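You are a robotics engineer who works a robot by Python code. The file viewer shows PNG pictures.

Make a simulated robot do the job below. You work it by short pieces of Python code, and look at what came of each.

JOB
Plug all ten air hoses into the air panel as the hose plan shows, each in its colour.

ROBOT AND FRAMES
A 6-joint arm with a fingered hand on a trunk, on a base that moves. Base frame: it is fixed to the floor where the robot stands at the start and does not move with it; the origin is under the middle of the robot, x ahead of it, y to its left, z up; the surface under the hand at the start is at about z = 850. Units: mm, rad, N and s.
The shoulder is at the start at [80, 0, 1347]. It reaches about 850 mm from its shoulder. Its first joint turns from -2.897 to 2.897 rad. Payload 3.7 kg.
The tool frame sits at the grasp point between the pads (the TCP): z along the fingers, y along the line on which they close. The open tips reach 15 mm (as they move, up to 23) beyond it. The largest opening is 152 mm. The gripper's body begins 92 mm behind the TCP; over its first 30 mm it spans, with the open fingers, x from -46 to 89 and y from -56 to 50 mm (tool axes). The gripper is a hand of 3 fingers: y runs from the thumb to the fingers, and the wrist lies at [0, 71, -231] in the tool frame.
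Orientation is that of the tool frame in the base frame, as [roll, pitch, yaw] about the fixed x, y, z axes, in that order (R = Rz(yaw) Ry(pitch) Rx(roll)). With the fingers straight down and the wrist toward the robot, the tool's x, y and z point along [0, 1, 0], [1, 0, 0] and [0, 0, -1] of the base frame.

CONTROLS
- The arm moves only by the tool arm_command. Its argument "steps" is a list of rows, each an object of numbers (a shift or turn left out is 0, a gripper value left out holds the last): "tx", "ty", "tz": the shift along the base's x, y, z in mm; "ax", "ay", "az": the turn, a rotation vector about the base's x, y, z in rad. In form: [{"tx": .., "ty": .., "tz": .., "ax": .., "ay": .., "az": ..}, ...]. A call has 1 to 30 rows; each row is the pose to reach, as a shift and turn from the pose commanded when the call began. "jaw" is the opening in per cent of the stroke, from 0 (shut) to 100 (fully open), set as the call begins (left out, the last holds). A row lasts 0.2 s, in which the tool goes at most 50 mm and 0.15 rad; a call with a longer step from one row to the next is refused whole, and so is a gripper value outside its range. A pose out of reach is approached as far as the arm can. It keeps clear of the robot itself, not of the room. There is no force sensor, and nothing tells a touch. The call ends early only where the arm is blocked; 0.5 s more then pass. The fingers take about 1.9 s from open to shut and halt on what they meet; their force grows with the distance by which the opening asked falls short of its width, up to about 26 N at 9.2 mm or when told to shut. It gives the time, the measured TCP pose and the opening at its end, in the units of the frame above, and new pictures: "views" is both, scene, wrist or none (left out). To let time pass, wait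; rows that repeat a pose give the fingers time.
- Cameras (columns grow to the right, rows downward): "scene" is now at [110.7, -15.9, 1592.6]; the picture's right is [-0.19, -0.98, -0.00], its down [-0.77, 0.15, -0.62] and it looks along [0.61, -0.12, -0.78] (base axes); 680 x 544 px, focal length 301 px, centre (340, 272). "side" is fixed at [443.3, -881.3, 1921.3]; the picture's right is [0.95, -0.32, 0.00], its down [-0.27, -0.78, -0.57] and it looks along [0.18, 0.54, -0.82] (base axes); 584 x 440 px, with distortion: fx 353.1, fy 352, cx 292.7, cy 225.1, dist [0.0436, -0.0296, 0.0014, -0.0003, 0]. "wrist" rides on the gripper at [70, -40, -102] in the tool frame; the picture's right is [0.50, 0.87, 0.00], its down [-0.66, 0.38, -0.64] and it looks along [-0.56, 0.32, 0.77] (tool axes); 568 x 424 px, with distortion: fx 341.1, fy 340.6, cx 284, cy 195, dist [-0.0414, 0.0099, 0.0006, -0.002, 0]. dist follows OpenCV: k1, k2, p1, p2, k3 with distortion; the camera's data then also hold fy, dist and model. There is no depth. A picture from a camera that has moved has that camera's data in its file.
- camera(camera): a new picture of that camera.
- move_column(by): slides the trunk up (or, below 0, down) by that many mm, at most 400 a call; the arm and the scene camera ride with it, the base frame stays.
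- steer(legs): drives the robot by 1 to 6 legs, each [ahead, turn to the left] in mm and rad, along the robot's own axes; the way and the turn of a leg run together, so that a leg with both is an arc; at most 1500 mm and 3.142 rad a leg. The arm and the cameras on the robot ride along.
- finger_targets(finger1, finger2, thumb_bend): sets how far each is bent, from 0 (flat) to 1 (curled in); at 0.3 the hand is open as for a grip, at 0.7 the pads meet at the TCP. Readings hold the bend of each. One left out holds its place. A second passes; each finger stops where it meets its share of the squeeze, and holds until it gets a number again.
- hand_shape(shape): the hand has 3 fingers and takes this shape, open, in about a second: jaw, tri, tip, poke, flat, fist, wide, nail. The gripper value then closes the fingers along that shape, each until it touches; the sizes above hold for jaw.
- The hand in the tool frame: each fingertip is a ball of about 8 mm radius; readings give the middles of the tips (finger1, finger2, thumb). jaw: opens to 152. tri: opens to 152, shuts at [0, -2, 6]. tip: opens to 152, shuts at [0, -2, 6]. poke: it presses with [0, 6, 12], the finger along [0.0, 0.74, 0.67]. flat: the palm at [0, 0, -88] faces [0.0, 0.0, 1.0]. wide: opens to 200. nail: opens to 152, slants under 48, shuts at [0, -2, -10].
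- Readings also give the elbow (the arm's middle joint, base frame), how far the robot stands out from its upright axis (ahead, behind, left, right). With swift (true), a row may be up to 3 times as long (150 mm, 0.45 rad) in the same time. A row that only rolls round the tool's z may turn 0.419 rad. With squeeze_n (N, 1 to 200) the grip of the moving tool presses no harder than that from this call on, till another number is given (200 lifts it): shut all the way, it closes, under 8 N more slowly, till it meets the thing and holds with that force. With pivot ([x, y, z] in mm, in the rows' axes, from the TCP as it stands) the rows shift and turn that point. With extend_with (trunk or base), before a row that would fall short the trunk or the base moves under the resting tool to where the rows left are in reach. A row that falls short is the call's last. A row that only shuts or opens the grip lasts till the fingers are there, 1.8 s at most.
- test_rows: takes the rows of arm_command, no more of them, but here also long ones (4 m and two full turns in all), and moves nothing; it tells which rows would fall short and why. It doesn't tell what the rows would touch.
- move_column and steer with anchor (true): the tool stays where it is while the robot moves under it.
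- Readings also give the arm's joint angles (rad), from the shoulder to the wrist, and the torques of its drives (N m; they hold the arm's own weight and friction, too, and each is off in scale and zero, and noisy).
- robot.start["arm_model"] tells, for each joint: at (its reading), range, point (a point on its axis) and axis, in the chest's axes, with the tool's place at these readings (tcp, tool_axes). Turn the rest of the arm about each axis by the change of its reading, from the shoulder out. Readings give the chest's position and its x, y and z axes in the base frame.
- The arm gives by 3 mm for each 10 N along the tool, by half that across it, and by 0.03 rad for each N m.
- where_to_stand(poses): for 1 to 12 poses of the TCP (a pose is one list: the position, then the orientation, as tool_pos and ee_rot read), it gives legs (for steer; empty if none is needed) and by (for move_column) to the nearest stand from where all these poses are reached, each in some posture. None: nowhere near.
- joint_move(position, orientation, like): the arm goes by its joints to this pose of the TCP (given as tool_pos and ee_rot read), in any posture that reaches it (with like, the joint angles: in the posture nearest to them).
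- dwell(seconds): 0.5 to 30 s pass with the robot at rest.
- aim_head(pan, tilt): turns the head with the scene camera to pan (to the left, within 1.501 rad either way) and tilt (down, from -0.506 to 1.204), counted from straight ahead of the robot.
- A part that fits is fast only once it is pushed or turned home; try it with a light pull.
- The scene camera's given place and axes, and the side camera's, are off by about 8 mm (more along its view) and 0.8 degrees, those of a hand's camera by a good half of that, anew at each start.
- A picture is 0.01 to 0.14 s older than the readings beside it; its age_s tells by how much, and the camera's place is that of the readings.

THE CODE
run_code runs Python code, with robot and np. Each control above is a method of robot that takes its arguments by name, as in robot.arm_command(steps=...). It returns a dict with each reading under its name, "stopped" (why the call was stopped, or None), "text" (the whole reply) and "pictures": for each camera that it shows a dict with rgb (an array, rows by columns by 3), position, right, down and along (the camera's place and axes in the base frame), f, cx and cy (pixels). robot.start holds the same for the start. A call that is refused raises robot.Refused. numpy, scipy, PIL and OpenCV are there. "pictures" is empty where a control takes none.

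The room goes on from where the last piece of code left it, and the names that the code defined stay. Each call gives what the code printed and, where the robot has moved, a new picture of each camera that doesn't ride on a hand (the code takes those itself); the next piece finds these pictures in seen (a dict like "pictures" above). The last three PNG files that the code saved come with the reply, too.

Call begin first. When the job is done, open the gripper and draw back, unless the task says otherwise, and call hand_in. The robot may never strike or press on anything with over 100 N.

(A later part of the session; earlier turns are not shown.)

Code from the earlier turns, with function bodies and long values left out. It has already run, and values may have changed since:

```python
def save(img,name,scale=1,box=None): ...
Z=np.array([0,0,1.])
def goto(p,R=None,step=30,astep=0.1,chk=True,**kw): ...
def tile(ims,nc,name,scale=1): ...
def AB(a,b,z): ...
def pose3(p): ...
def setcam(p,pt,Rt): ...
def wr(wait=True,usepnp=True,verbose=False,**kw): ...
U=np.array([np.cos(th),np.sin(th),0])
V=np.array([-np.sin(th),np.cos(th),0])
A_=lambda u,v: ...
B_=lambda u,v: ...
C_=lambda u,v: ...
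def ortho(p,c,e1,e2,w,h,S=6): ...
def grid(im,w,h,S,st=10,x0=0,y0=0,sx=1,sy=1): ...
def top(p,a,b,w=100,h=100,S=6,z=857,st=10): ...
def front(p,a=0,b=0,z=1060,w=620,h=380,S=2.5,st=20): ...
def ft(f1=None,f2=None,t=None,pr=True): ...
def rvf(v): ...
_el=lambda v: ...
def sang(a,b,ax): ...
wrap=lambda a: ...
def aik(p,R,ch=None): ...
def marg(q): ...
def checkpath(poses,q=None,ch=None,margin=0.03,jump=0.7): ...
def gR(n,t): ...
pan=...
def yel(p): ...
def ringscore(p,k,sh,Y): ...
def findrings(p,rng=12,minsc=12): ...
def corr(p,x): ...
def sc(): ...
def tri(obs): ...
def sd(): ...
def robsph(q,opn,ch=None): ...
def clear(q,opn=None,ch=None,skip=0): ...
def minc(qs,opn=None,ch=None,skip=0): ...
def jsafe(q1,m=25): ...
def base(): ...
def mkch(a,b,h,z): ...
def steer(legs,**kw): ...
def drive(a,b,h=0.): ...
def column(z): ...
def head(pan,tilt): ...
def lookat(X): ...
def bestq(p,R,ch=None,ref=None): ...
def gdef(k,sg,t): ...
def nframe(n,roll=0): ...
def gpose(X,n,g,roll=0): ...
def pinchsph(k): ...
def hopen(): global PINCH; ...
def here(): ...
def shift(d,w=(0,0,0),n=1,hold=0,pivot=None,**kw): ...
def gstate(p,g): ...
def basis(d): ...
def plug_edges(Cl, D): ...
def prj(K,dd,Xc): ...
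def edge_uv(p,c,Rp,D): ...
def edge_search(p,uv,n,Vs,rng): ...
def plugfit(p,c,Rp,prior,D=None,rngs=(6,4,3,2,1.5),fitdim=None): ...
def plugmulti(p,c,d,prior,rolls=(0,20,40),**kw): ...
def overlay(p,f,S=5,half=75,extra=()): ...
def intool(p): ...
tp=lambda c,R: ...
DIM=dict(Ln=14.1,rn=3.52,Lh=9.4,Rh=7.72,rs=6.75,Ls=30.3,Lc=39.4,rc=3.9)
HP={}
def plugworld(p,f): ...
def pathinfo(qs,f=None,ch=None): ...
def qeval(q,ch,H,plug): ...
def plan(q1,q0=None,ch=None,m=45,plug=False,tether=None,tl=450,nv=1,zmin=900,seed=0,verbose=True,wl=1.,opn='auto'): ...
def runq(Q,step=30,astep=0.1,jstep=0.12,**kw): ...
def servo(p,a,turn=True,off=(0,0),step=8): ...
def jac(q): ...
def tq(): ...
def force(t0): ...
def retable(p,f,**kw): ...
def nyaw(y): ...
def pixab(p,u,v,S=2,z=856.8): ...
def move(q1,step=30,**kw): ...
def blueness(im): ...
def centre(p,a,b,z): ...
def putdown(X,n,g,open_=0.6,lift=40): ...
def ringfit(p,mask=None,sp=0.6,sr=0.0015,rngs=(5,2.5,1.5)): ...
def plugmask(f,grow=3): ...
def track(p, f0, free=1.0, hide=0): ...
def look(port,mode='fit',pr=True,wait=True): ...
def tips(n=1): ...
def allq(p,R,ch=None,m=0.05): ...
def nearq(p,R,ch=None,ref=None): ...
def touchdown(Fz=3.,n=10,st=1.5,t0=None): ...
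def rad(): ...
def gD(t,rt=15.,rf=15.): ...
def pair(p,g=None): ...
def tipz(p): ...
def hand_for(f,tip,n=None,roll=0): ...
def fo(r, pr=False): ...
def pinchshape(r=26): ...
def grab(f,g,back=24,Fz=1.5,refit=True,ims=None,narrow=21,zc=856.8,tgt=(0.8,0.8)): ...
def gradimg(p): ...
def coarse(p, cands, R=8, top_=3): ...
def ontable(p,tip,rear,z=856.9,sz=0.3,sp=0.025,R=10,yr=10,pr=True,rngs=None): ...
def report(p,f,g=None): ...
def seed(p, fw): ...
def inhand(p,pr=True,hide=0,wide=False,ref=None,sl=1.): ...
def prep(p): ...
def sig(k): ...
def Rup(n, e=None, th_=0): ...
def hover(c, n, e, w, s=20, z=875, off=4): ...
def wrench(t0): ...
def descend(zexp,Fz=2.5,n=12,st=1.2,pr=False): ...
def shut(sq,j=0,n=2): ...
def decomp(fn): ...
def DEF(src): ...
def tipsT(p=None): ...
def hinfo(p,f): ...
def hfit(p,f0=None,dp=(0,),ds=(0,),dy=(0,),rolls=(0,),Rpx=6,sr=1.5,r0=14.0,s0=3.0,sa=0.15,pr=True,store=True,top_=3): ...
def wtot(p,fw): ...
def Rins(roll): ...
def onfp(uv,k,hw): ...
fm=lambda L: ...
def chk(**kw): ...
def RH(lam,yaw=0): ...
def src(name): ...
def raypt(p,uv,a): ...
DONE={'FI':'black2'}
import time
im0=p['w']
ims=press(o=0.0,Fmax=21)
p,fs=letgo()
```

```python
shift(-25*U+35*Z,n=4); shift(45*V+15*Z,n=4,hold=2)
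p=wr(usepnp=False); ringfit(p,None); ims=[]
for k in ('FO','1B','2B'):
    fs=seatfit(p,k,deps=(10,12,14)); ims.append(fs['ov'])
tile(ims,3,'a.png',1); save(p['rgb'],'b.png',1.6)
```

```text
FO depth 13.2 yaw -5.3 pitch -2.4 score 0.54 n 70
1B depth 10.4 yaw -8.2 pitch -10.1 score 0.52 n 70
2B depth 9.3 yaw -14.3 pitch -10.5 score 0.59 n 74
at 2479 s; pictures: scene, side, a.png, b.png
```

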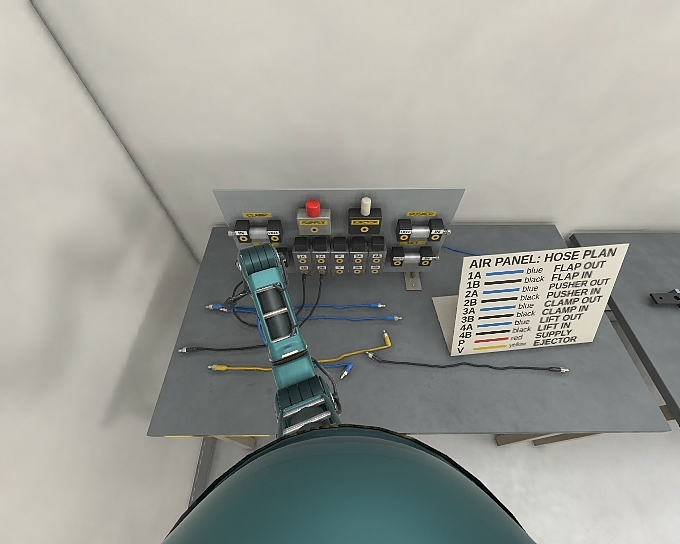

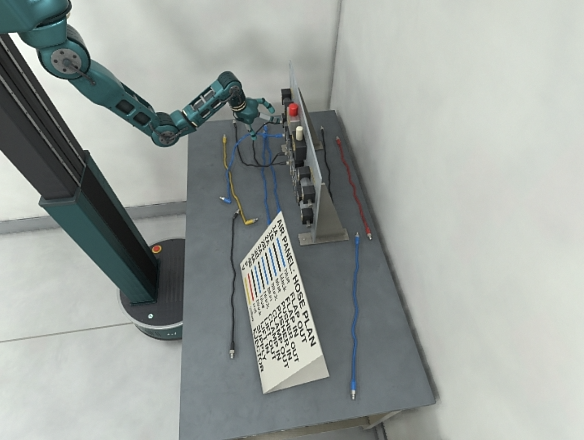

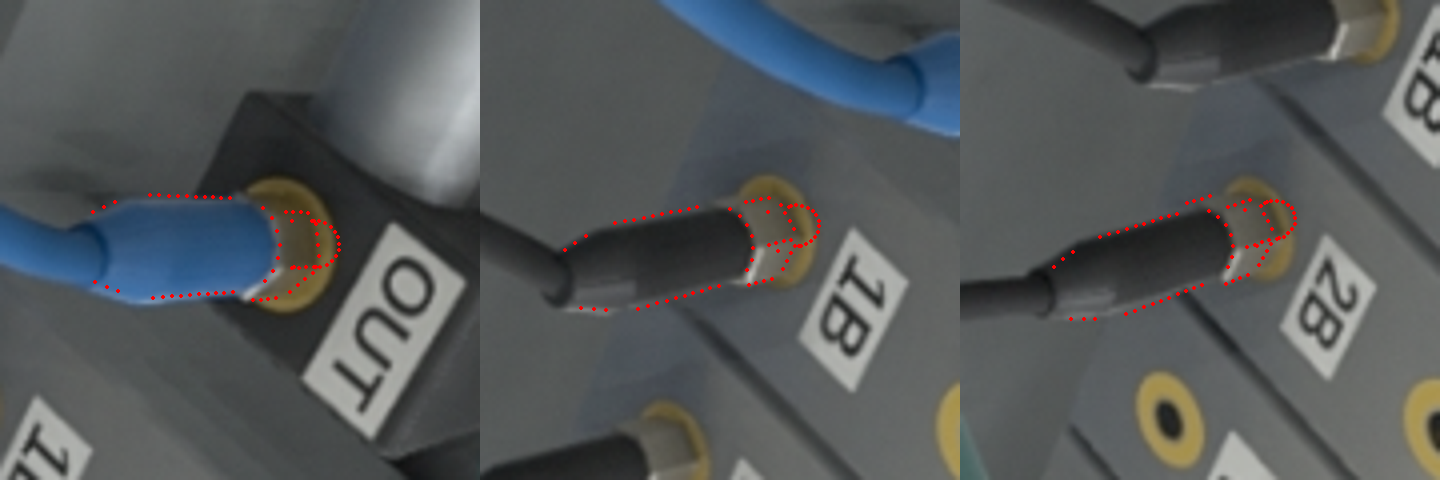

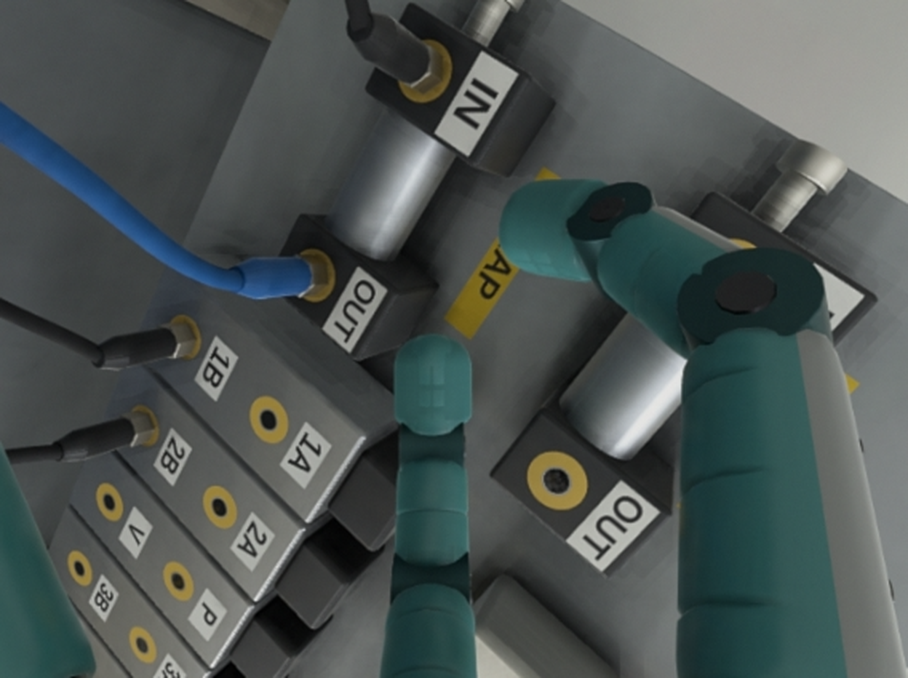

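```python
DEF('''
def seatview(p,ports,dep=14.1,S=5,half=45):
    return [wire(p,wtot(p,dict(c=PORT[k]+(dep-14.1)*U,d=U,R=basis(U))),S=S,port=k,half=half) for k in ports]
''')
decomp(wire); print(DIM)
tile(seatview(p,('FO','1B','2B')),3,'a.png',1.1)
```

```text
intool p c1 =>q proj q f 'c' [] 12 f 'd' [] * - c2 0 [] =>m int m 0 [] half - c1 =>x0 int m 1 [] half - c1 =>y0
Image .fromarray 255 p 'rgb' [] 255.0 / gam ** * .astype np .uint8 c1 c1 .crop x0 y0 x0 2 half * + y0 2 half * + L4 c1 .resize 2 half * S * 2 half * S * L2 Image .BICUBIC c2 =>I ImageDraw .Draw I c1 =>dr
S dr x0 y0 L4 <fn> =>dots
np .linspace 0 2 np .pi * 24 False ('endpoint',) c4 =>an basis f 'd' [] c1 =>B np .cos an c1 None None None L2 [] B None None 0 L2 [] * np .sin an c1 None None None L2 [] B None None 1 L2 [] * + =>C
((39.4, 3.7, 'red'), (30.3, 6.75, 'red'), (9.4, 6.75, 'orange'), (-10.5, 3.5, 'cyan')) =>('s_', 'r_') =>('col', 'dots') proj q f 'c' [] s_ f 'd' [] * - r_ C * + c2 col c2
port ?
np .cos an c1 None None None L2 [] V * np .sin an c1 None None None L2 [] Z * + =>C
dots proj p PORT port [] RR_ C * + c2 'lime' c2 dots proj p PORT port [] 4 C * + c2 'lime' c2
np .array I c1 ret
--sub dots ('uv', 'col')
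uv x0 y0 L2 - 0.5 + S * =>('u', 'v') dr .ellipse u 1 - v 1 - u 1 + v 1 + L4 col ('fill',) c2 ret
{'Ln': 14.1, 'rn': 3.52, 'Lh': 9.4, 'Rh': 7.72, 'rs': 6.4, 'Ls': 30.3, 'Lc': 39.4, 'rc': 3.7}
at 2479 s; pictures: a.png
```

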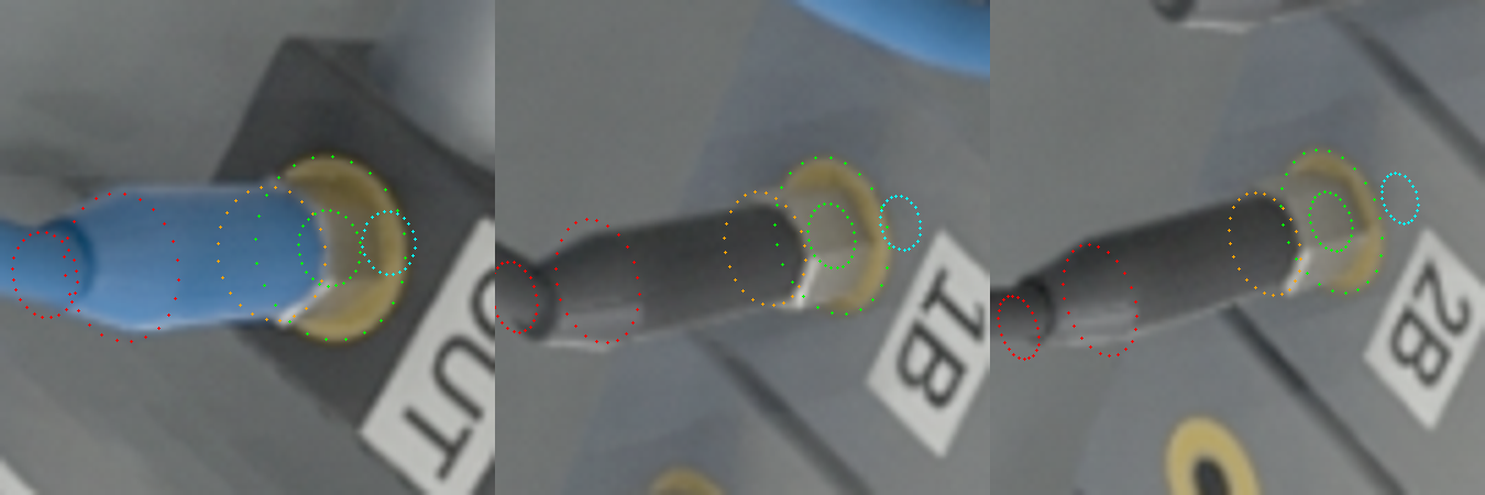

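```python
DONE['FO']='blue3'
DEF('''
def park(b=-260,a=-330,z=1060):
    a0,b0,h0,z0=base(); best=None; q0=curq()
    for lam in (50,70,90):
        for da in (0,60,120):
            for yw in (-40,0,40):
                X=AB(a+da,b,z); q=bestq(X,RH(lam,np.degrees(np.arctan2(b-b0,a+da-a0))+yw))
                if q is None or min(clear(q,24).values())<50: continue
                s=min(qm(q),0.2)-0.03*np.abs(q-q0).sum()-da*2e-4
                if best is None or s>best[0]: best=(s,q)
    move(best[1],zmin=min(960,cur()[0][2]-5))
def survey(b=60,w=900,a=-190,h=480,S=1.7,name='s.png'):
    save(top(sc(),a,b,w,h,S,z=855,st=50),name,1)
''')
shift(-20*V-30*U+20*Z,n=3); toa(-700,False); shape('nail',24); park(b=-380,a=-400); survey()
```

```text
plan ok True min clr 111 len 630 zmax 1070
at 2491 s; pictures: scene, side, s.png
```

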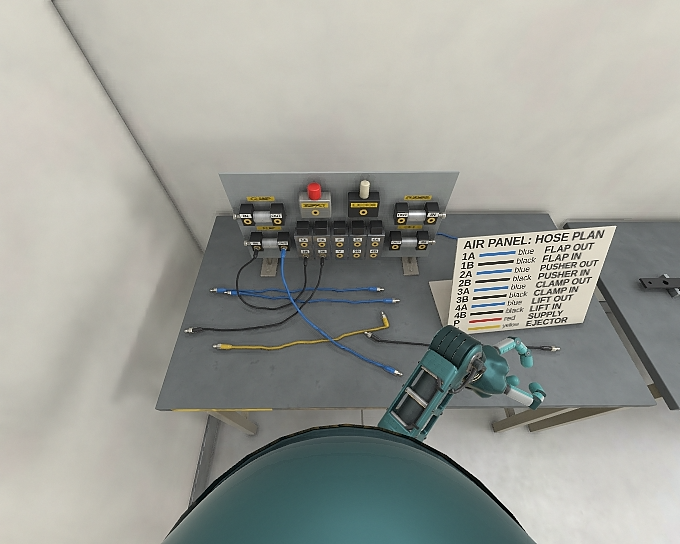

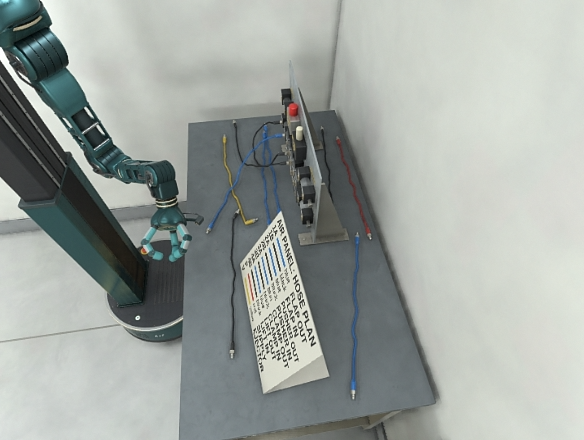

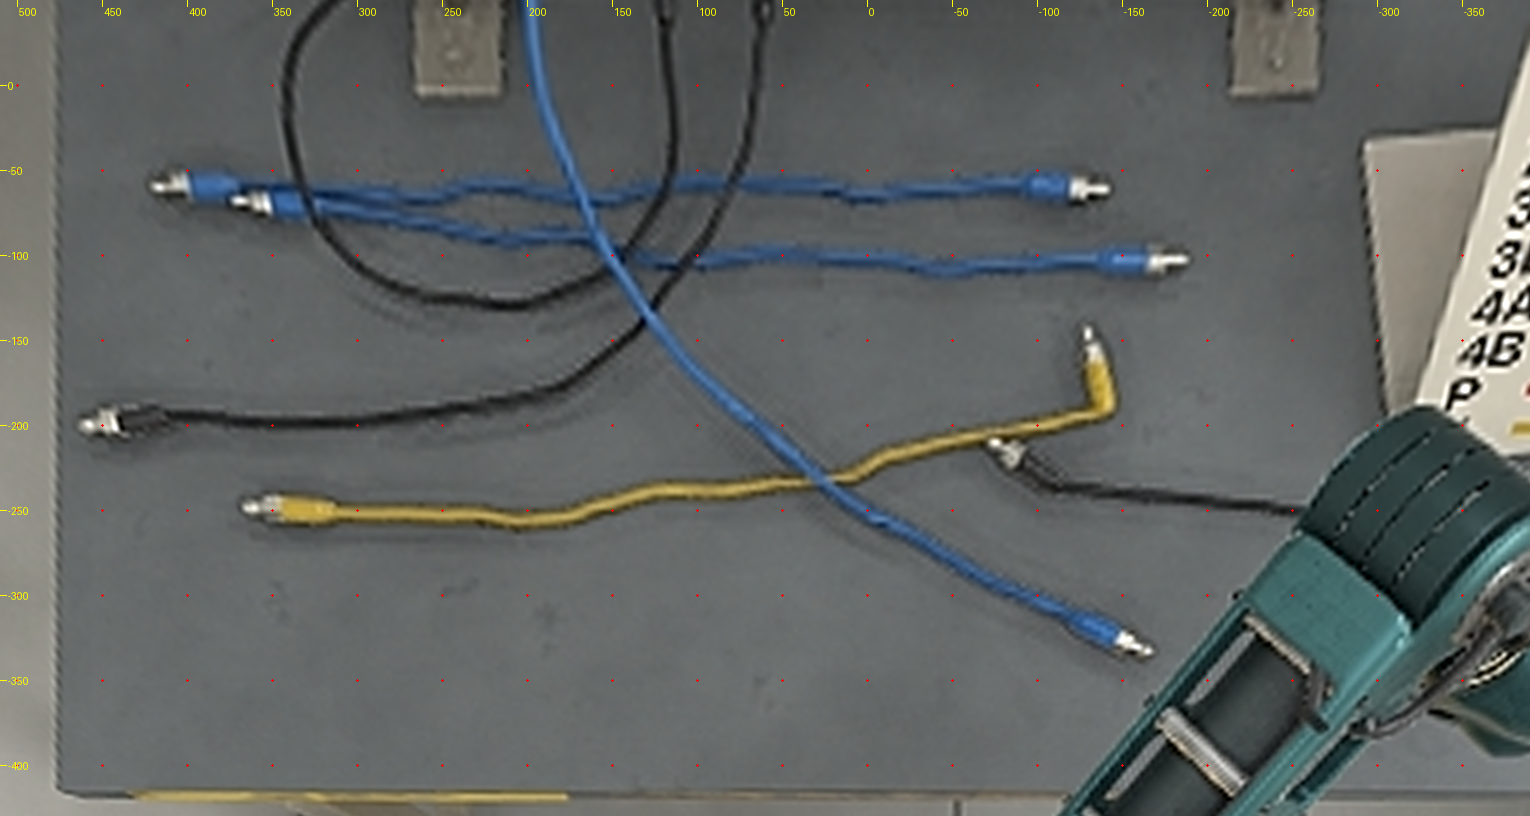

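```python
FN=repiv(HP['f'],0); TIPS0=[[16.0, 8.1, -8.7], [-6.5, 5.0, -10.9], [0.0, -53.7, 2.1]]
src('plugclr'); src('handa') if 0 else decomp(handa); decomp(fjoints)
tip,rear=(-334,-168),(-312,-120); pickopts(tip,rear,[0])
```

```text
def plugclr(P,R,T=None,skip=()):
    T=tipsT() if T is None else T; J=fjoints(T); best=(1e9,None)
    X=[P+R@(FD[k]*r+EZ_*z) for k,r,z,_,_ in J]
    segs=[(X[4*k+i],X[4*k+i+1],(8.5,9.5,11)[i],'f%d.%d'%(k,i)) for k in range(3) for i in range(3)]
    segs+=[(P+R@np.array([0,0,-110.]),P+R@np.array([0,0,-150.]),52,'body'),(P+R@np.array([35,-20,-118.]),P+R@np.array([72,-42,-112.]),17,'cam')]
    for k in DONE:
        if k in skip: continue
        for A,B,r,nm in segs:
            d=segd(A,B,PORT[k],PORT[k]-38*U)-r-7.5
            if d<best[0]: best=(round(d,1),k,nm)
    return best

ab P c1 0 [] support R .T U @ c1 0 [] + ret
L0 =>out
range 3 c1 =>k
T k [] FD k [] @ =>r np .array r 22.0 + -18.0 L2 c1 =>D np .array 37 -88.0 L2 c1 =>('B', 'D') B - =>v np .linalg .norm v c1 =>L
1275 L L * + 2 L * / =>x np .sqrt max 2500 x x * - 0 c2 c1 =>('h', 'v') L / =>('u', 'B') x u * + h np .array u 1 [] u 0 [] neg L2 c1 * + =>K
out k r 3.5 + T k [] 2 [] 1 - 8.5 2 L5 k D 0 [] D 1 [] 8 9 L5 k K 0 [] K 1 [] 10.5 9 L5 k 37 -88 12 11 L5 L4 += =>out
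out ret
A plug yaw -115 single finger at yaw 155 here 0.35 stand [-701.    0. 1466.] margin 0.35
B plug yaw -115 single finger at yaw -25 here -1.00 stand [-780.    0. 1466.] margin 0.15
at 2491 s; pictures: none, as the robot has not moved
```

```python
DEF('''
def nomclr(port,done,rolls=(-40,-25,-12,0,12,25,40),lam0=42,lam1=52):
    global DONE
    keep=dict(DONE); DONE.clear(); DONE.update({k:1 for k in done}); f=FN; g=repiv(f,lam1); T=np.array(TIPS0); out=[]
    for ro in rolls:
        RO=rv(U*np.radians(ro)); R=RO@Rpin(f,lam0,2); a=plugclr(PORT[port]+0.5*U-R@tipT(f),R,T)
        R=RO@Rpin(f,lam1,3); b=plugclr(PORT[port]+14*U-R@tipP(g),R,T)
        out.append('%d: %.0f(%s %s)/%.0f'%(ro,a[0],a[1],a[2],b[0]))
    DONE.clear(); DONE.update(keep); print(port,out)
''')
done=list(DONE)
for k in ['1A','V','3B','4B','LI','LO','2A','P','3A','4A','CI','CO','PI','PO','SU','EJ']:
    nomclr(k,done); done.append(k)
```

```text
1A ['-40: -8(FO f0.2)/-8', '-25: -7(FO f0.2)/5', '-12: 3(FO f0.1)/10', '0: 8(FO f0.1)/1', '12: 12(FO f0.1)/-4', '25: 13(1B f1.0)/2', '40: 13(1B f1.0)/14']
V ['-40: -7(2B f0.2)/-10', '-25: -15(2B f0.2)/-11', '-12: -12(2B f0.1)/-2', '0: -6(2B f0.1)/5', '12: -1(2B f0.1)/12', '25: 2(2B f0.1)/20', '40: 8(2B f0.0)/25']
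3B ['-40: -7(V f0.2)/-10', '-25: -15(V f0.2)/-11', '-12: -12(V f0.1)/-2', '0: -6(V f0.1)/5', '12: -1(V f0.1)/12', '25: 2(V f0.1)/20', '40: 8(V f0.0)/25']
4B ['-40: -7(3B f0.2)/-10', '-25: -15(3B f0.2)/-11', '-12: -12(3B f0.1)/-2', '0: -6(3B f0.1)/5', '12: -1(3B f0.1)/12', '25: 2(3B f0.1)/20', '40: 8(3B f0.0)/25']
LI ['-40: 74(4B f0.2)/68', '-25: 75(4B f0.2)/77', '-12: 81(4B f0.2)/89', '0: 89(4B f0.2)/101', '12: 96(4B f0.1)/109', '25: 100(4B f0.1)/113', '40: 92(4B f2.0)/98']
LO ['-40: 5(4B f0.2)/18', '-25: 17(4B f0.1)/28', '-12: 22(4B f0.1)/35', '0: 17(LI f1.2)/30', '12: 12(LI f1.2)/18', '25: 9(LI f1.2)/6', '40: 5(LI f1.2)/-3']
2A ['-40: -7(1A f0.2)/-10', '-25: -15(1A f0.2)/-11', '-12: -12(1A f0.1)/-2', '0: -6(1A f0.1)/1', '12: -1(1A f0.1)/-4', '25: 2(1A f0.1)/2', '40: 8(1A f0.0)/10']
P ['-40: -7(2A f0.2)/-10', '-25: -15(2A f0.2)/-11', '-12: -12(2A f0.1)/-2', '0: -6(2A f0.1)/1', '12: -1(2A f0.1)/-4', '25: 2(2A f0.1)/2', '40: 8(2A f0.0)/10']
3A ['-40: -7(P f0.2)/-10', '-25: -15(P f0.2)/-11', '-12: -12(P f0.1)/-2', '0: -6(P f0.1)/1', '12: -1(P f0.1)/-4', '25: 2(P f0.1)/2', '40: 8(P f0.0)/10']
4A ['-40: -7(3A f0.2)/-10', '-25: -15(3A f0.2)/-11', '-12: -12(3A f0.1)/-2', '0: -6(3A f0.1)/1', '12: -1(3A f0.1)/-4', '25: -6(LO f1.2)/2', '40: -9(LO f1.2)/-8']
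CI ['-40: 54(FO f2.0)/66', '-25: 50(FO f2.0)/57', '-12: 37(FI f2.0)/46', '0: 28(FI f2.0)/39', '12: 26(FI f2.0)/36', '25: 33(FI f2.0)/39', '40: 48(FI f2.0)/49']
CO ['-40: 14(CI f0.2)/1', '-25: 7(CI f0.2)/5', '-12: 9(CI f0.2)/17', '0: 16(CI f0.2)/29', '12: 25(CI f0.1)/36', '25: 29(CI f0.1)/39', '40: 34(CI f0.1)/49']
PI ['-40: 67(LI f0.0)/72', '-25: 51(LI f2.0)/57', '-12: 37(LI f2.0)/46', '0: 28(LI f2.0)/39', '12: 26(LI f2.0)/36', '25: 33(LI f2.0)/39', '40: 48(LI f2.0)/49']
PO ['-40: 38(PI f1.1)/35', '-25: 34(PI f1.1)/48', '-12: 26(PI f1.2)/41', '0: 17(PI f1.2)/30', '12: 12(PI f1.2)/18', '25: 9(PI f1.2)/6', '40: 5(PI f1.2)/-3']
SU ['-40: 34(CO f0.2)/31', '-25: 37(CO f0.2)/42', '-12: 44(CO f0.2)/55', '0: 43(2A f2.0)/55', '12: 44(2A f2.0)/55', '25: 49(1A f2.0)/59', '40: 53(1A f2.0)/62']
EJ ['-40: 39(PO f2.0)/42', '-25: 51(SU f0.2)/46', '-12: 49(4A f2.0)/54', '0: 47(3A f2.0)/58', '12: 43(3A f2.0)/55', '25: 40(PO f1.2)/43', '40: 37(PO f1.2)/32']
at 2491 s; pictures: none, as the robot has not moved
```

```python
st=fitstand(pickposes(tip,rear,'B'),[0]); setstand(*st)
p,fw=gohover(tip,rear,'B'); save(fw['ov'],'a.png',0.8)
if fw['score']>0.55 and abs(fw['pitch'] if 'pitch' in fw else 0)<8:
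    p,f=dopick(fw,s=26); HP['f']=f; save(p['rgb'],'b.png',1.2)
```

```text
stand [-780.    0. 1466.] margin 0.15
plan ok True min clr 42 len 337 zmax 1056 
table plug c [-331.  -155.9  857. ] yaw -115.4 pitch -0.2 score 0.69 n 68 [0.85, 0.73, 0.59, 0.53]
touch at cmd z 846.1 [ 0.7 -0.3 -4.3]
tcp z 847.4
opening 19.5 [[14.9, 9.6, -9.4], [-14.9, 9.4, -10.0], [0.6, -16.6, -10.8]]
opening 13.8 [[15.4, 9.4, -10.0], [-9.5, 5.9, -11.8], [0.2, -13.6, -11.0]]
opening 9.9 [[14.9, 9.6, -9.8], [-7.7, 4.2, -11.2], [0.3, -10.2, -13.4]]
hand: pivot 3.8 side 3.6 s 23.7 out -0.7 offw 4.1 | tips s [21.6 16.5 33.1] r [11.  11.9 11.2] score 0.72 n 50 [0.82, 0.58, 0.78, 0.97]
at 2508 s; pictures: scene, side, a.png, b.png
```

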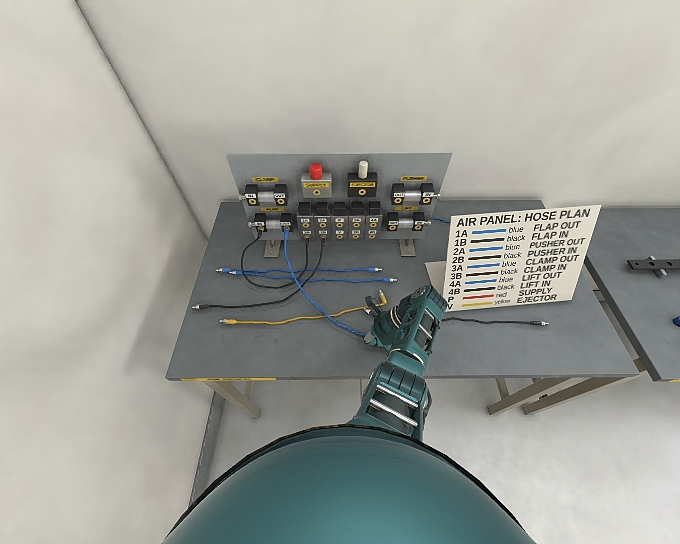

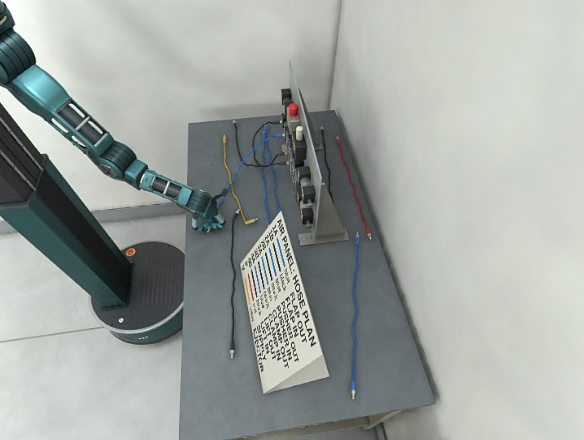

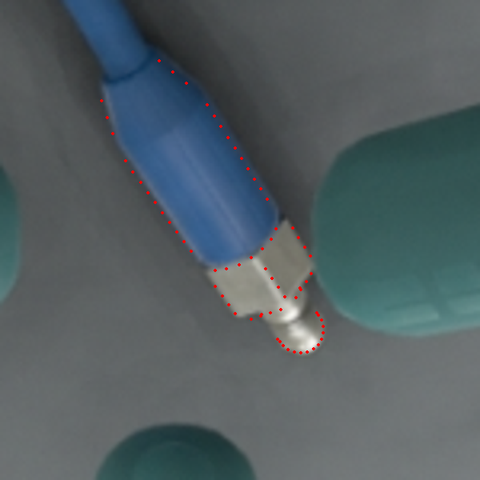

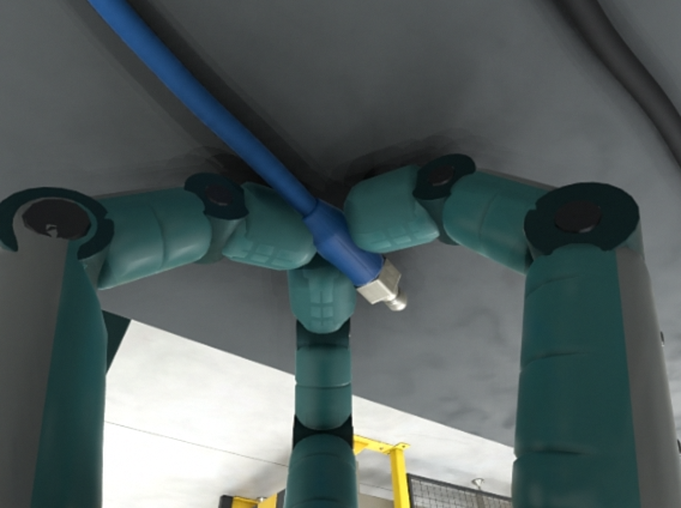

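```python
DEF('''
def regrip(ds):
    f=HP['f']; d=cur()[1]@f['d']; d[2]=0; d/=np.linalg.norm(d)
    shift((0,0,-6),n=2,hold=2); grip(21); upd(robot.dwell(seconds=0.7)); shift((0,0,5),hold=1); shift(-ds*d,hold=2); descend(848.5)
    shut(5,n=4); shift((0,0,8),n=2,hold=1); shut(12,n=4); shut(20,n=4)
    g=dict(f); g['c']=f['c']+ds*f['d']; HP['f']=g
    return hchk()
def pickto(fw,s=26,smin=20.8):
    p,f=dopick(fw,s=s); HP['f']=f
    for i in range(2):
        T=tipsT(p); sp=np.mean([(f['c']-T[k])@f['d'] for k in (0,1)]); print('pinch s %.1f'%sp)
        if smin<=sp<=25.5: break
        p,f=regrip(23-sp)
    return p,f
''')
p,f=regrip(3.8); save(p['rgb'],'b.png',1.2)
```

```text
touch at cmd z 847.3 [ 0.3 -0.4 -2.6]
opening 15.3 [[14.3, 8.2, -9.7], [-13.8, 8.1, -10.3], [-0.3, -13.9, -9.8]]
opening 13.4 [[14.3, 8.2, -9.7], [-9.9, 5.5, -12.4], [-0.3, -12.6, -11.6]]
opening 9.7 [[15.2, 9.3, -9.0], [-8.0, 4.6, -11.2], [-0.1, -9.0, -12.9]]
hand: pivot 6.4 side 4.6 s 29.3 out 0.1 offw 4.1 | tips s [27.7 22.2 38. ] r [10.9 12.3 11. ] score 0.71 n 49 [0.8, 0.64, 0.69, 0.97]
at 2520 s; pictures: scene, side, b.png
```

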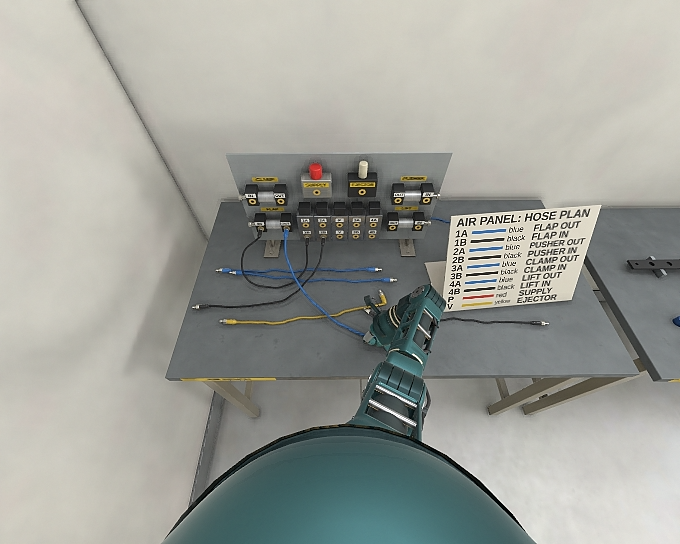

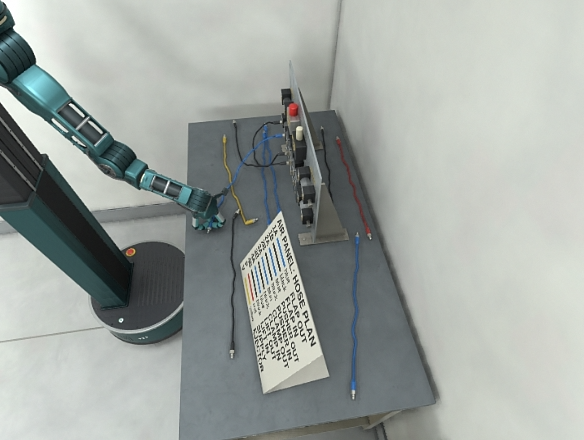

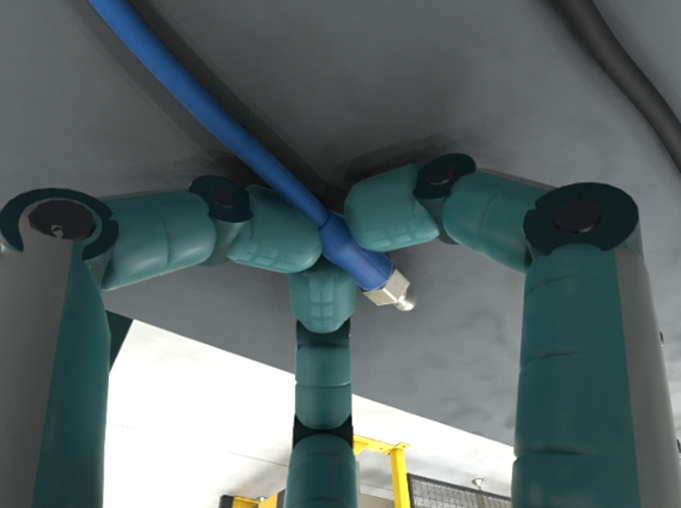

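```python
shift((0,0,45),n=4)
jcarry(AB(-150,70,1000),RH(52,0)); toa(-640,anchor=True); goto(AB(-110,95,1003),RH(49,0),step=10,hold=1)
p,f=hchk(); save(p['rgb'],'a.png',1.2)
```

```text
track [(-321, -126, 902), (-278, -108, 907), (-235, -79, 922), (-198, -39, 943), (-168, 10, 970), (-150, 69, 999)] clr 38 table qm 0.12 self 235
hand: pivot 6.2 side 4.9 s 29.8 out -0.3 offw 4.0 | tips s [27.8 23.5 38.2] r [10.8 12.3 10.3] score 0.53 n 51 [0.5, 0.35, 0.79, 1.0]
at 2532 s; pictures: scene, side, a.png
```

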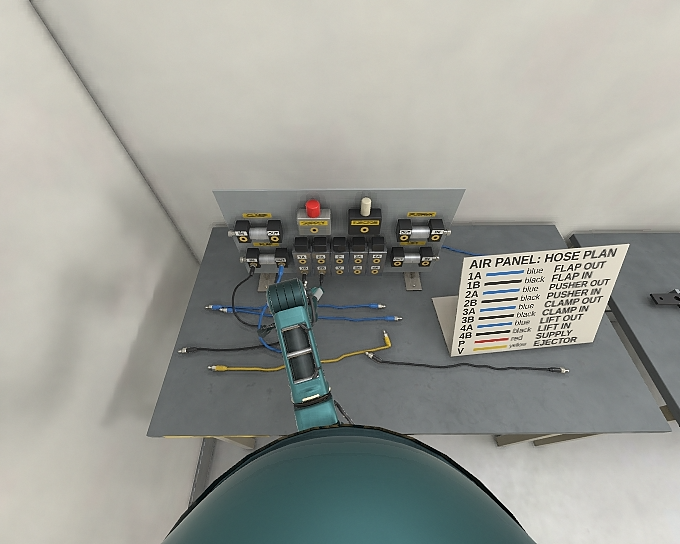

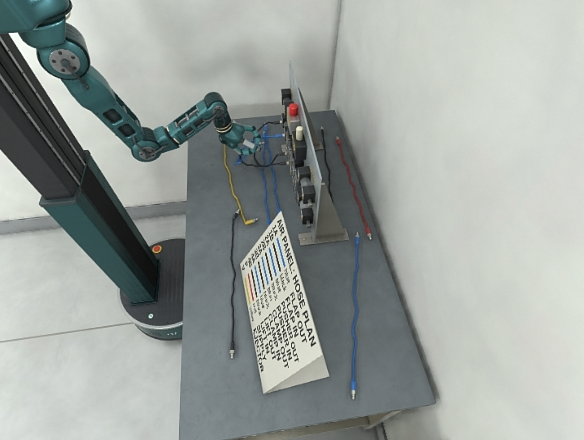

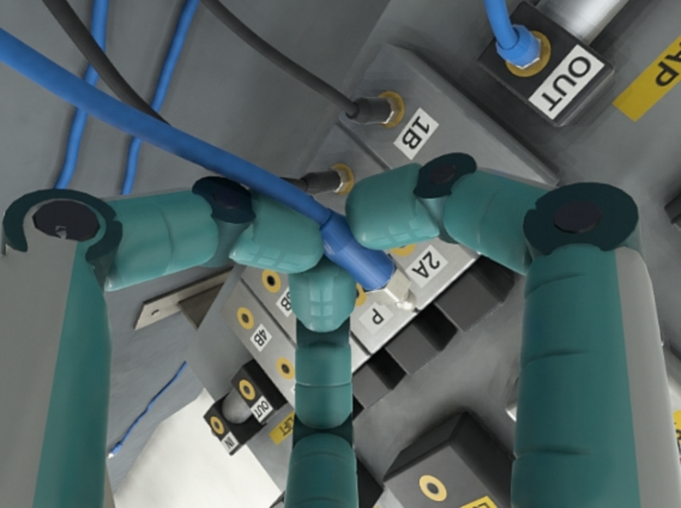

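```python
DEF('''
def enter(port,roll,t=0.2,lam0=42,lam1=52,pinch=True):
    if pinch: p,f=topinch(t=t)
    else: p=wr(usepnp=False); f=pfit(p,HP['f'],2)
    HP['f']=f; save(p['rgb'],'b.png',1.2)
    E=plan_entry(port,roll=roll,lam0=lam0,lam1=lam1)
    qs=[bestq(*E[k]) for k in ('ent','fin')]
    if f['score']<0.45 or f['s']<18 or any(q is None or qm(q)<0.03 for q in qs) or handa(*E['ent'])>-2 or plugclr(*E['ent'])[0]<-1: print('check first'); return False
    p=aim(); ims=[p['w']]
    if p['sc']<0.5 or np.abs(p['e'][1:]).max()>1.2: tile(ims,4,'a.png',0.9); print('aim doubtful'); return False
    ims+=feed(); print('in',E['in']); tile(ims[-8:],4,'a.png',0.9); return E['in']
''')
enter('1A',38)
```

```text
opening 7.8 [[15.2, 9.3, -9.0], [-7.4, 3.7, -11.2], [0.6, -8.7, -12.6]]
{'thumb_bend': 0.2} bend [0.71, 0.75, 0.34] tips [[14.8, 9.1, -8.4], [-8.4, 4.9, -10.1], [0.4, -70.5, 2.6]] open 66.4
pinch: phi 6.5 side -7.8 s 24.3 out -0.9 ox 0.6 gap 23.6 score 0.60
ent yaw 8.0 handa -3.6 plugs (np.float64(13.5), '1B', 'f1.0') qm 0.42 {}
fin yaw 2.0 handa -8.4 plugs (np.float64(30.6), '1B', 'f1.0') qm 0.52 {}
  ball [-6.2  0.5 -0.3] yaw -20.2 pitch 27.1 phi 7.1 score 0.74 rings 143
  ball [-4.5  0.3  0.3] yaw -20.3 pitch 27.1 phi 7.0 score 0.73 rings 145
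  feed [-1.9  0.3  0.1] F [-0.  -0.  -0.1] phi 7.2 sd -6.4
  feed [ 0.5  0.  -0.4] F [-0.  -0.1  0.1] phi 7.0 sd -6.7
  feed [ 1.8 -0.  -0.7] F [ 0.1  0.2 -0. ] phi 7.0 sd -6.7
  feed [ 2.   0.2 -0.2] F [0.3 0.3 0.2] phi 6.8 sd -6.3
  feed [ 3.3 -0.3 -0.7] F [1.4 0.2 0.6] phi 7.0 sd -7.5
  feed [ 3.4 -0.4 -0.7] F [ 2.8 -0.   1.4] phi 5.5 sd -8.4
in True
at 2551 s; pictures: scene, side, b.png, a.png
```

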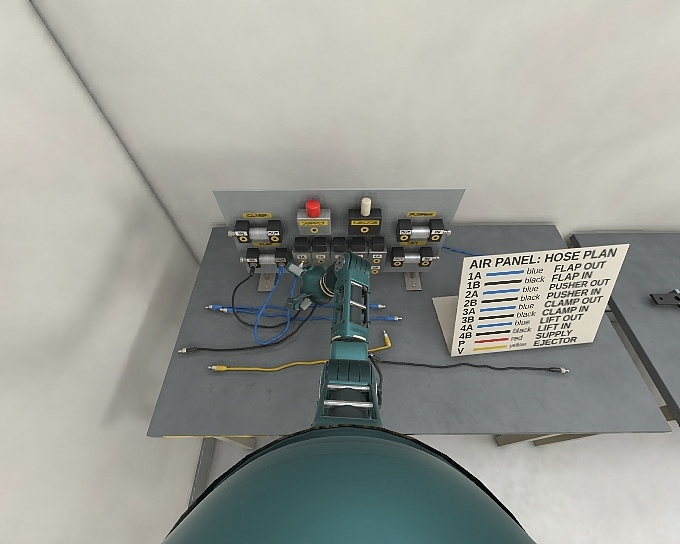

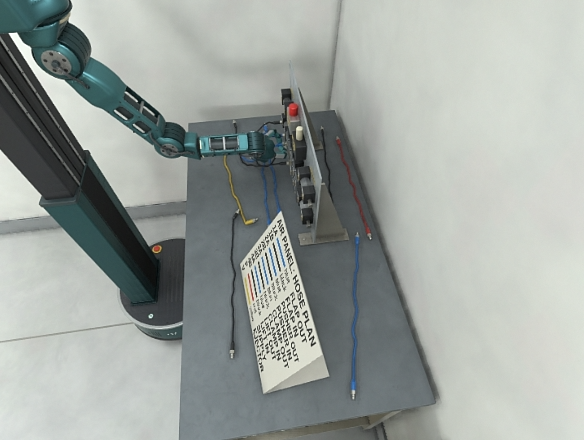

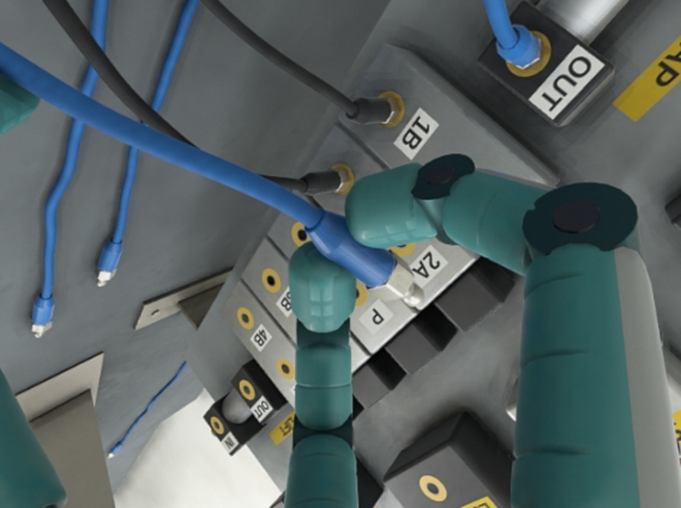

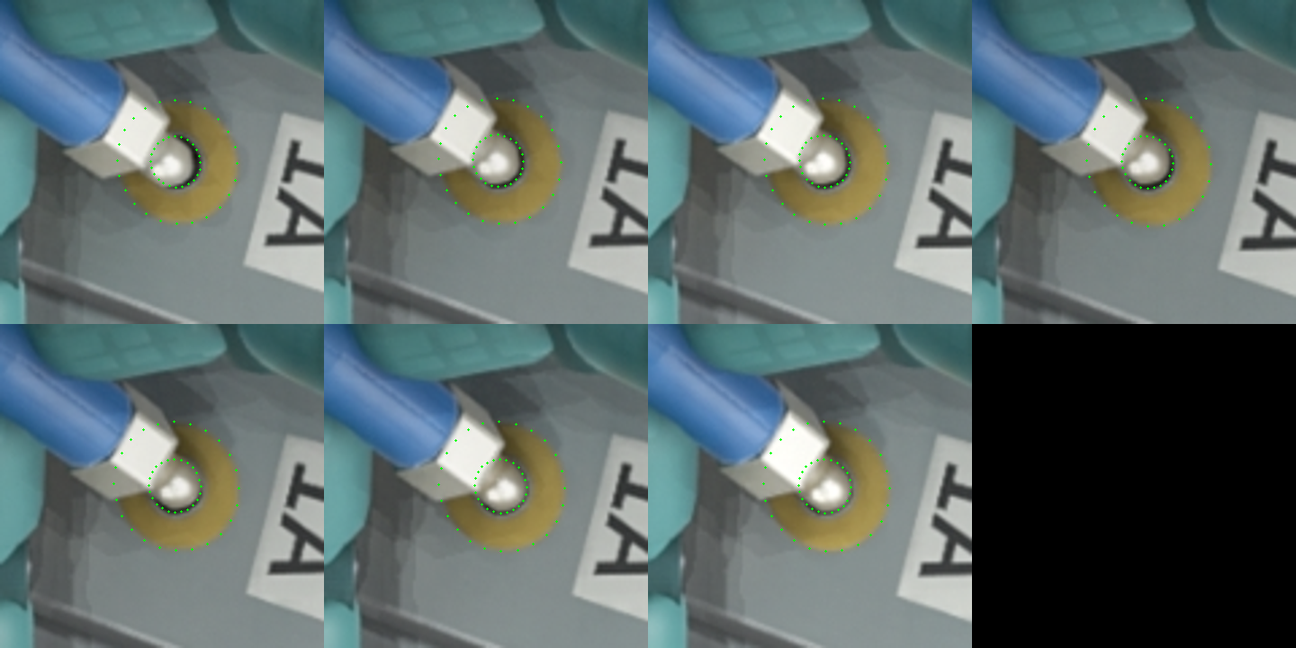

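```python
ims=arc(); print(HP['E']['ok']); p=pstat('1A',HP['E']['tb'],3); tile(ims+[p['w'][18:378,18:378]],5,'a.png',0.8)
```

```text
arc [-27.1  12.  -15. ] |33.2| th 39 F [ 3.4 -1.6  3.2] Fa 4.8 Fp 0.9 gap 23.6
  arc [-28.4  10.7 -13.8] |33.3| th 36 F [ 2.9 -2.   3. ] Fa 4.5 Fp 1.3 gap 23.6
  arc [-28.9   9.  -11.4] |32.4| th 31 F [ 2.3 -2.1  3.8] Fa 4.2 Fp 2.6 gap 23.6
  arc [-30.2   7.7  -8.6] |32.3| th 26 F [ 4.2 -0.8  1.6] Fa 4.5 Fp 0.5 gap 25.9
  arc [-31.6   6.3  -6.6] |32.8| th 21 F [ 4.6 -1.7  3.1] Fa 5.5 Fp 1.8 gap 26.3
  arc [-32.1   4.5  -4.7] |32.8| th 16 F [ 4.  -1.7  2.5] Fa 4.7 Fp 1.8 gap 26.3
  arc [-31.8   2.7  -3. ] |32.0| th 13 F [ 4.  -2.1  2.7] Fa 4.7 Fp 2.4 gap 26.3
  arc [-30.7   0.7  -0.4] |30.7| th 7 F [ 5.3 -2.2  2.5] Fa 5.7 Fp 2.6 gap 26.3
  arc [-29.   -0.4   1. ] |29.0| th 4 F [ 3.4 -2.8  3.9] Fa 3.7 Fp 4.6 gap 26.3
True
pinch [-28.9  -0.4   1. ] dep 10.9 F [ 3.5 -2.8  3.7] gap 26.3
at 2565 s; pictures: scene, side, a.png
```

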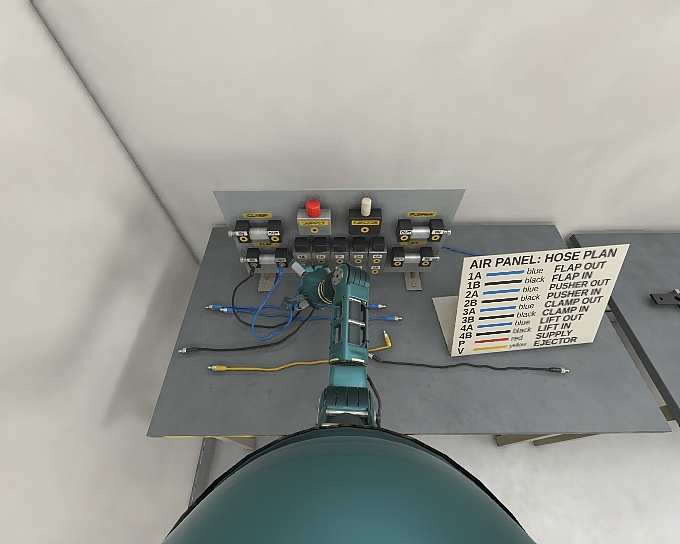

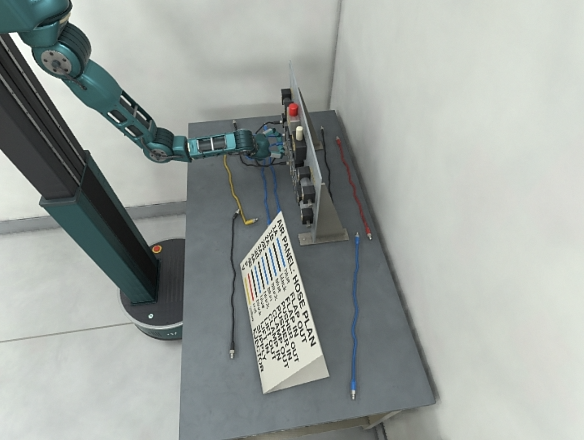

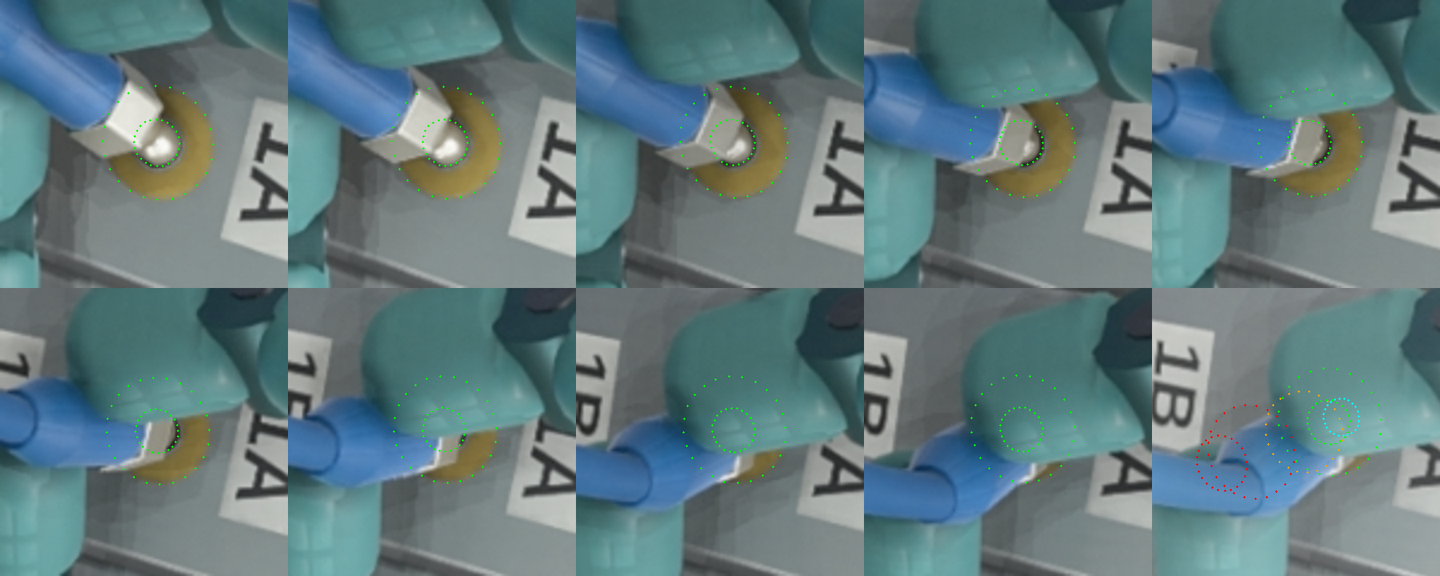

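```python
DEF('''
def tiltfit(p,port,dep,d0=None,wide=True):
    d0=U if d0 is None else d0; cands=[]; rg=(-12,-8,-4,0,4,8,12) if wide else (-3,0,3)
    for y in rg:
        for z in rg:
            d=d0+np.radians(y)*V+np.radians(z)*Z; d/=np.linalg.norm(d)
            for ro in (0,30): cands.append((PORT[port]+(dep-14.1)*d,basis(d)@rv(np.array([0,0,np.radians(ro)]))))
    def prior(c,Rp):
        d=Rp[:,2]; v=c-PORT[port]; m=v-d*(v@U)/(d@U)
        return np.r_[m@V/0.3,m[2]/0.3,d@V/0.3,d[2]/0.3,(v@U+14.1-dep)/0.7]
    fs=[plugfit(p,c,Rp,prior,rngs=(3,2.5,2,1.5)) for S,c,Rp in coarse(p,cands,1,4)]
    f=max(fs,key=lambda r:r['score']*min(r['n'],60)**0.3); f['dep']=(f['c']-PORT[port])@U+14.1
    f['tilt']=np.degrees([f['d']@V,f['d'][2]]); return f
''')
for dep in (6,8,10):
    t=time.time(); g=tiltfit(p,'1A',dep); print(dep,g['dep'].round(1),g['tilt'].round(1),round(g['score'],2),g['n'],round(time.time()-t,2))
    if dep==8: save(overlay(p,g,4,60),'a.png',1)
print(pan(p['right']),pan(p['down']),pan(p['along']))
```

```text
6 5.8 [-0.4 -6.8] 0.39 21 1.96
8 7.2 [-0. -6.] 0.36 20 2.36
10 10.4 [ 4.8 -2.5] 0.31 20 2.33
[0.41  0.141 0.901] [-0.139 -0.967  0.214] [ 0.901 -0.213 -0.377]
at 2565 s; pictures: a.png
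```

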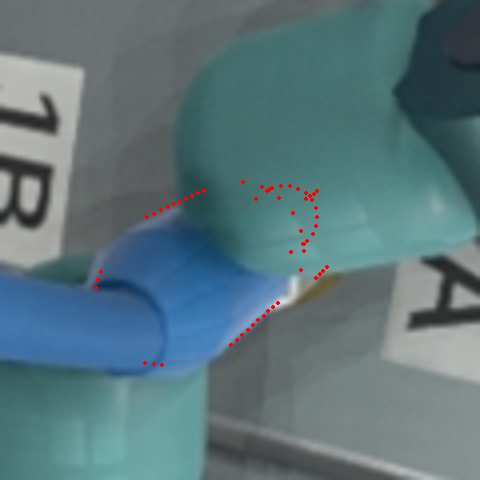

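```python
DEF('''
def press(tgt=None,Fmax=21,n=16,step=2.4):
    E=HP['E']; port=E['port']; t0=E['tb']; ims=[]; p=pstat(port,t0,3); prev=p; click=0; E['lost']=False; d0=p['dep']
    tgt=p['e'][1:].copy() if tgt is None else np.array(tgt,float); up=E['RO']@Z; sdv=E['RO']@V
    lat=np.clip(tgt-p['e'][1:],-4,4)
    if np.abs(lat).max()>0.8: shift(lat[0]*V+lat[1]*Z+0.8*U,hold=2); p=prev=pstat(port,t0,3); ims.append(p['w'])
    isclick=lambda a,b:a['Fw'][0]>13 and b['Fw'][0]<a['Fw'][0]+0.5 and b['e'][0]-a['e'][0]>1.8
    for i in range(n):
        lat=np.clip(-0.5*(p['e'][1:]-tgt),-1.2,1.2)
        shift(step*U+lat[0]*V+lat[1]*Z,hold=2); p=pstat(port,t0,3); ims.append(p['w'])
        if isclick(prev,p): click=i+1; print('  click')
        prev=p
        if p['Fw'][0]>Fmax or (click and (i+1>=click+1)) or handa(p['tp'],p['tR'])>-1: break
        if p['dep']-d0>9 and p['Fw'][0]<6 and not click: print('  no resistance: ball lost'); E['lost']=True; break
    if not click and not E['lost'] and p['Fw'][0]>17 and handa(p['tp'],p['tR'])<-3:
        for d in (1.6*up,1.6*up,-3.2*up,-1.6*up,-1.6*up,3.2*up+1.8*sdv,-3.6*sdv,1.8*sdv):
            shift(d,hold=2); p=pstat(port,t0,3); ims.append(p['w'])
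            if p['e'][0]-prev['e'][0]>1.8 and p['Fw'][0]<prev['Fw'][0]-1.5: click=99; print('  click'); break
            prev=p
    E['p']=p; E['click']=click; print('handa %.1f'%handa(p['tp'],p['tR']))
    return ims
def seatlook(port,dv=(-25,45,50)):
    shift(dv[0]*U+dv[2]*0.7*Z,n=4); shift(dv[1]*V+0.3*dv[2]*Z,n=4,hold=2)
    p=wr(usepnp=False); ringfit(p,None); return p,seatview(p,[port])[0]
''')
ims=press(tgt=(1.9,-0.7)); tile(ims[:2]+ims[-6:],4,'a.png',0.9)
```

```text
pinch [-28.9  -0.4   0.9] dep 10.9 F [ 3.3 -3.   3.8] gap 26.3
pinch [-28.6   0.7   0. ] dep 11.2 F [ 4.1 -1.1  1.7] gap 26.3
pinch [-28.    1.2  -0. ] dep 11.8 F [ 6.7 -1.5  2. ] gap 26.3
pinch [-27.1   1.6   0.2] dep 12.6 F [ 8.8 -1.2  2. ] gap 26.3
pinch [-25.9   2.8  -0.9] dep 13.9 F [ 8.9 -1.7  1.7] gap 25.5
pinch [-23.    3.1  -1. ] dep 16.7 F [ 9.  -2.6  2.4] gap 24.5
pinch [-22.1   2.8  -1.1] dep 17.7 F [10.5 -2.9  3.8] gap 25.3
pinch [-21.3   2.5  -1.2] dep 18.5 F [11.3 -4.1  4. ] gap 25.3
pinch [-20.3   3.1  -1. ] dep 19.5 F [13.7 -4.7  3.8] gap 24.3
pinch [-19.3   2.4  -0.9] dep 20.5 F [16.  -4.4  4.8] gap 23.4
pinch [-16.3   2.9  -0.9] dep 23.5 F [13.2 -3.1  6.4] gap 25.6
  click
handa -0.3
at 2578 s; pictures: scene, side, a.png
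```

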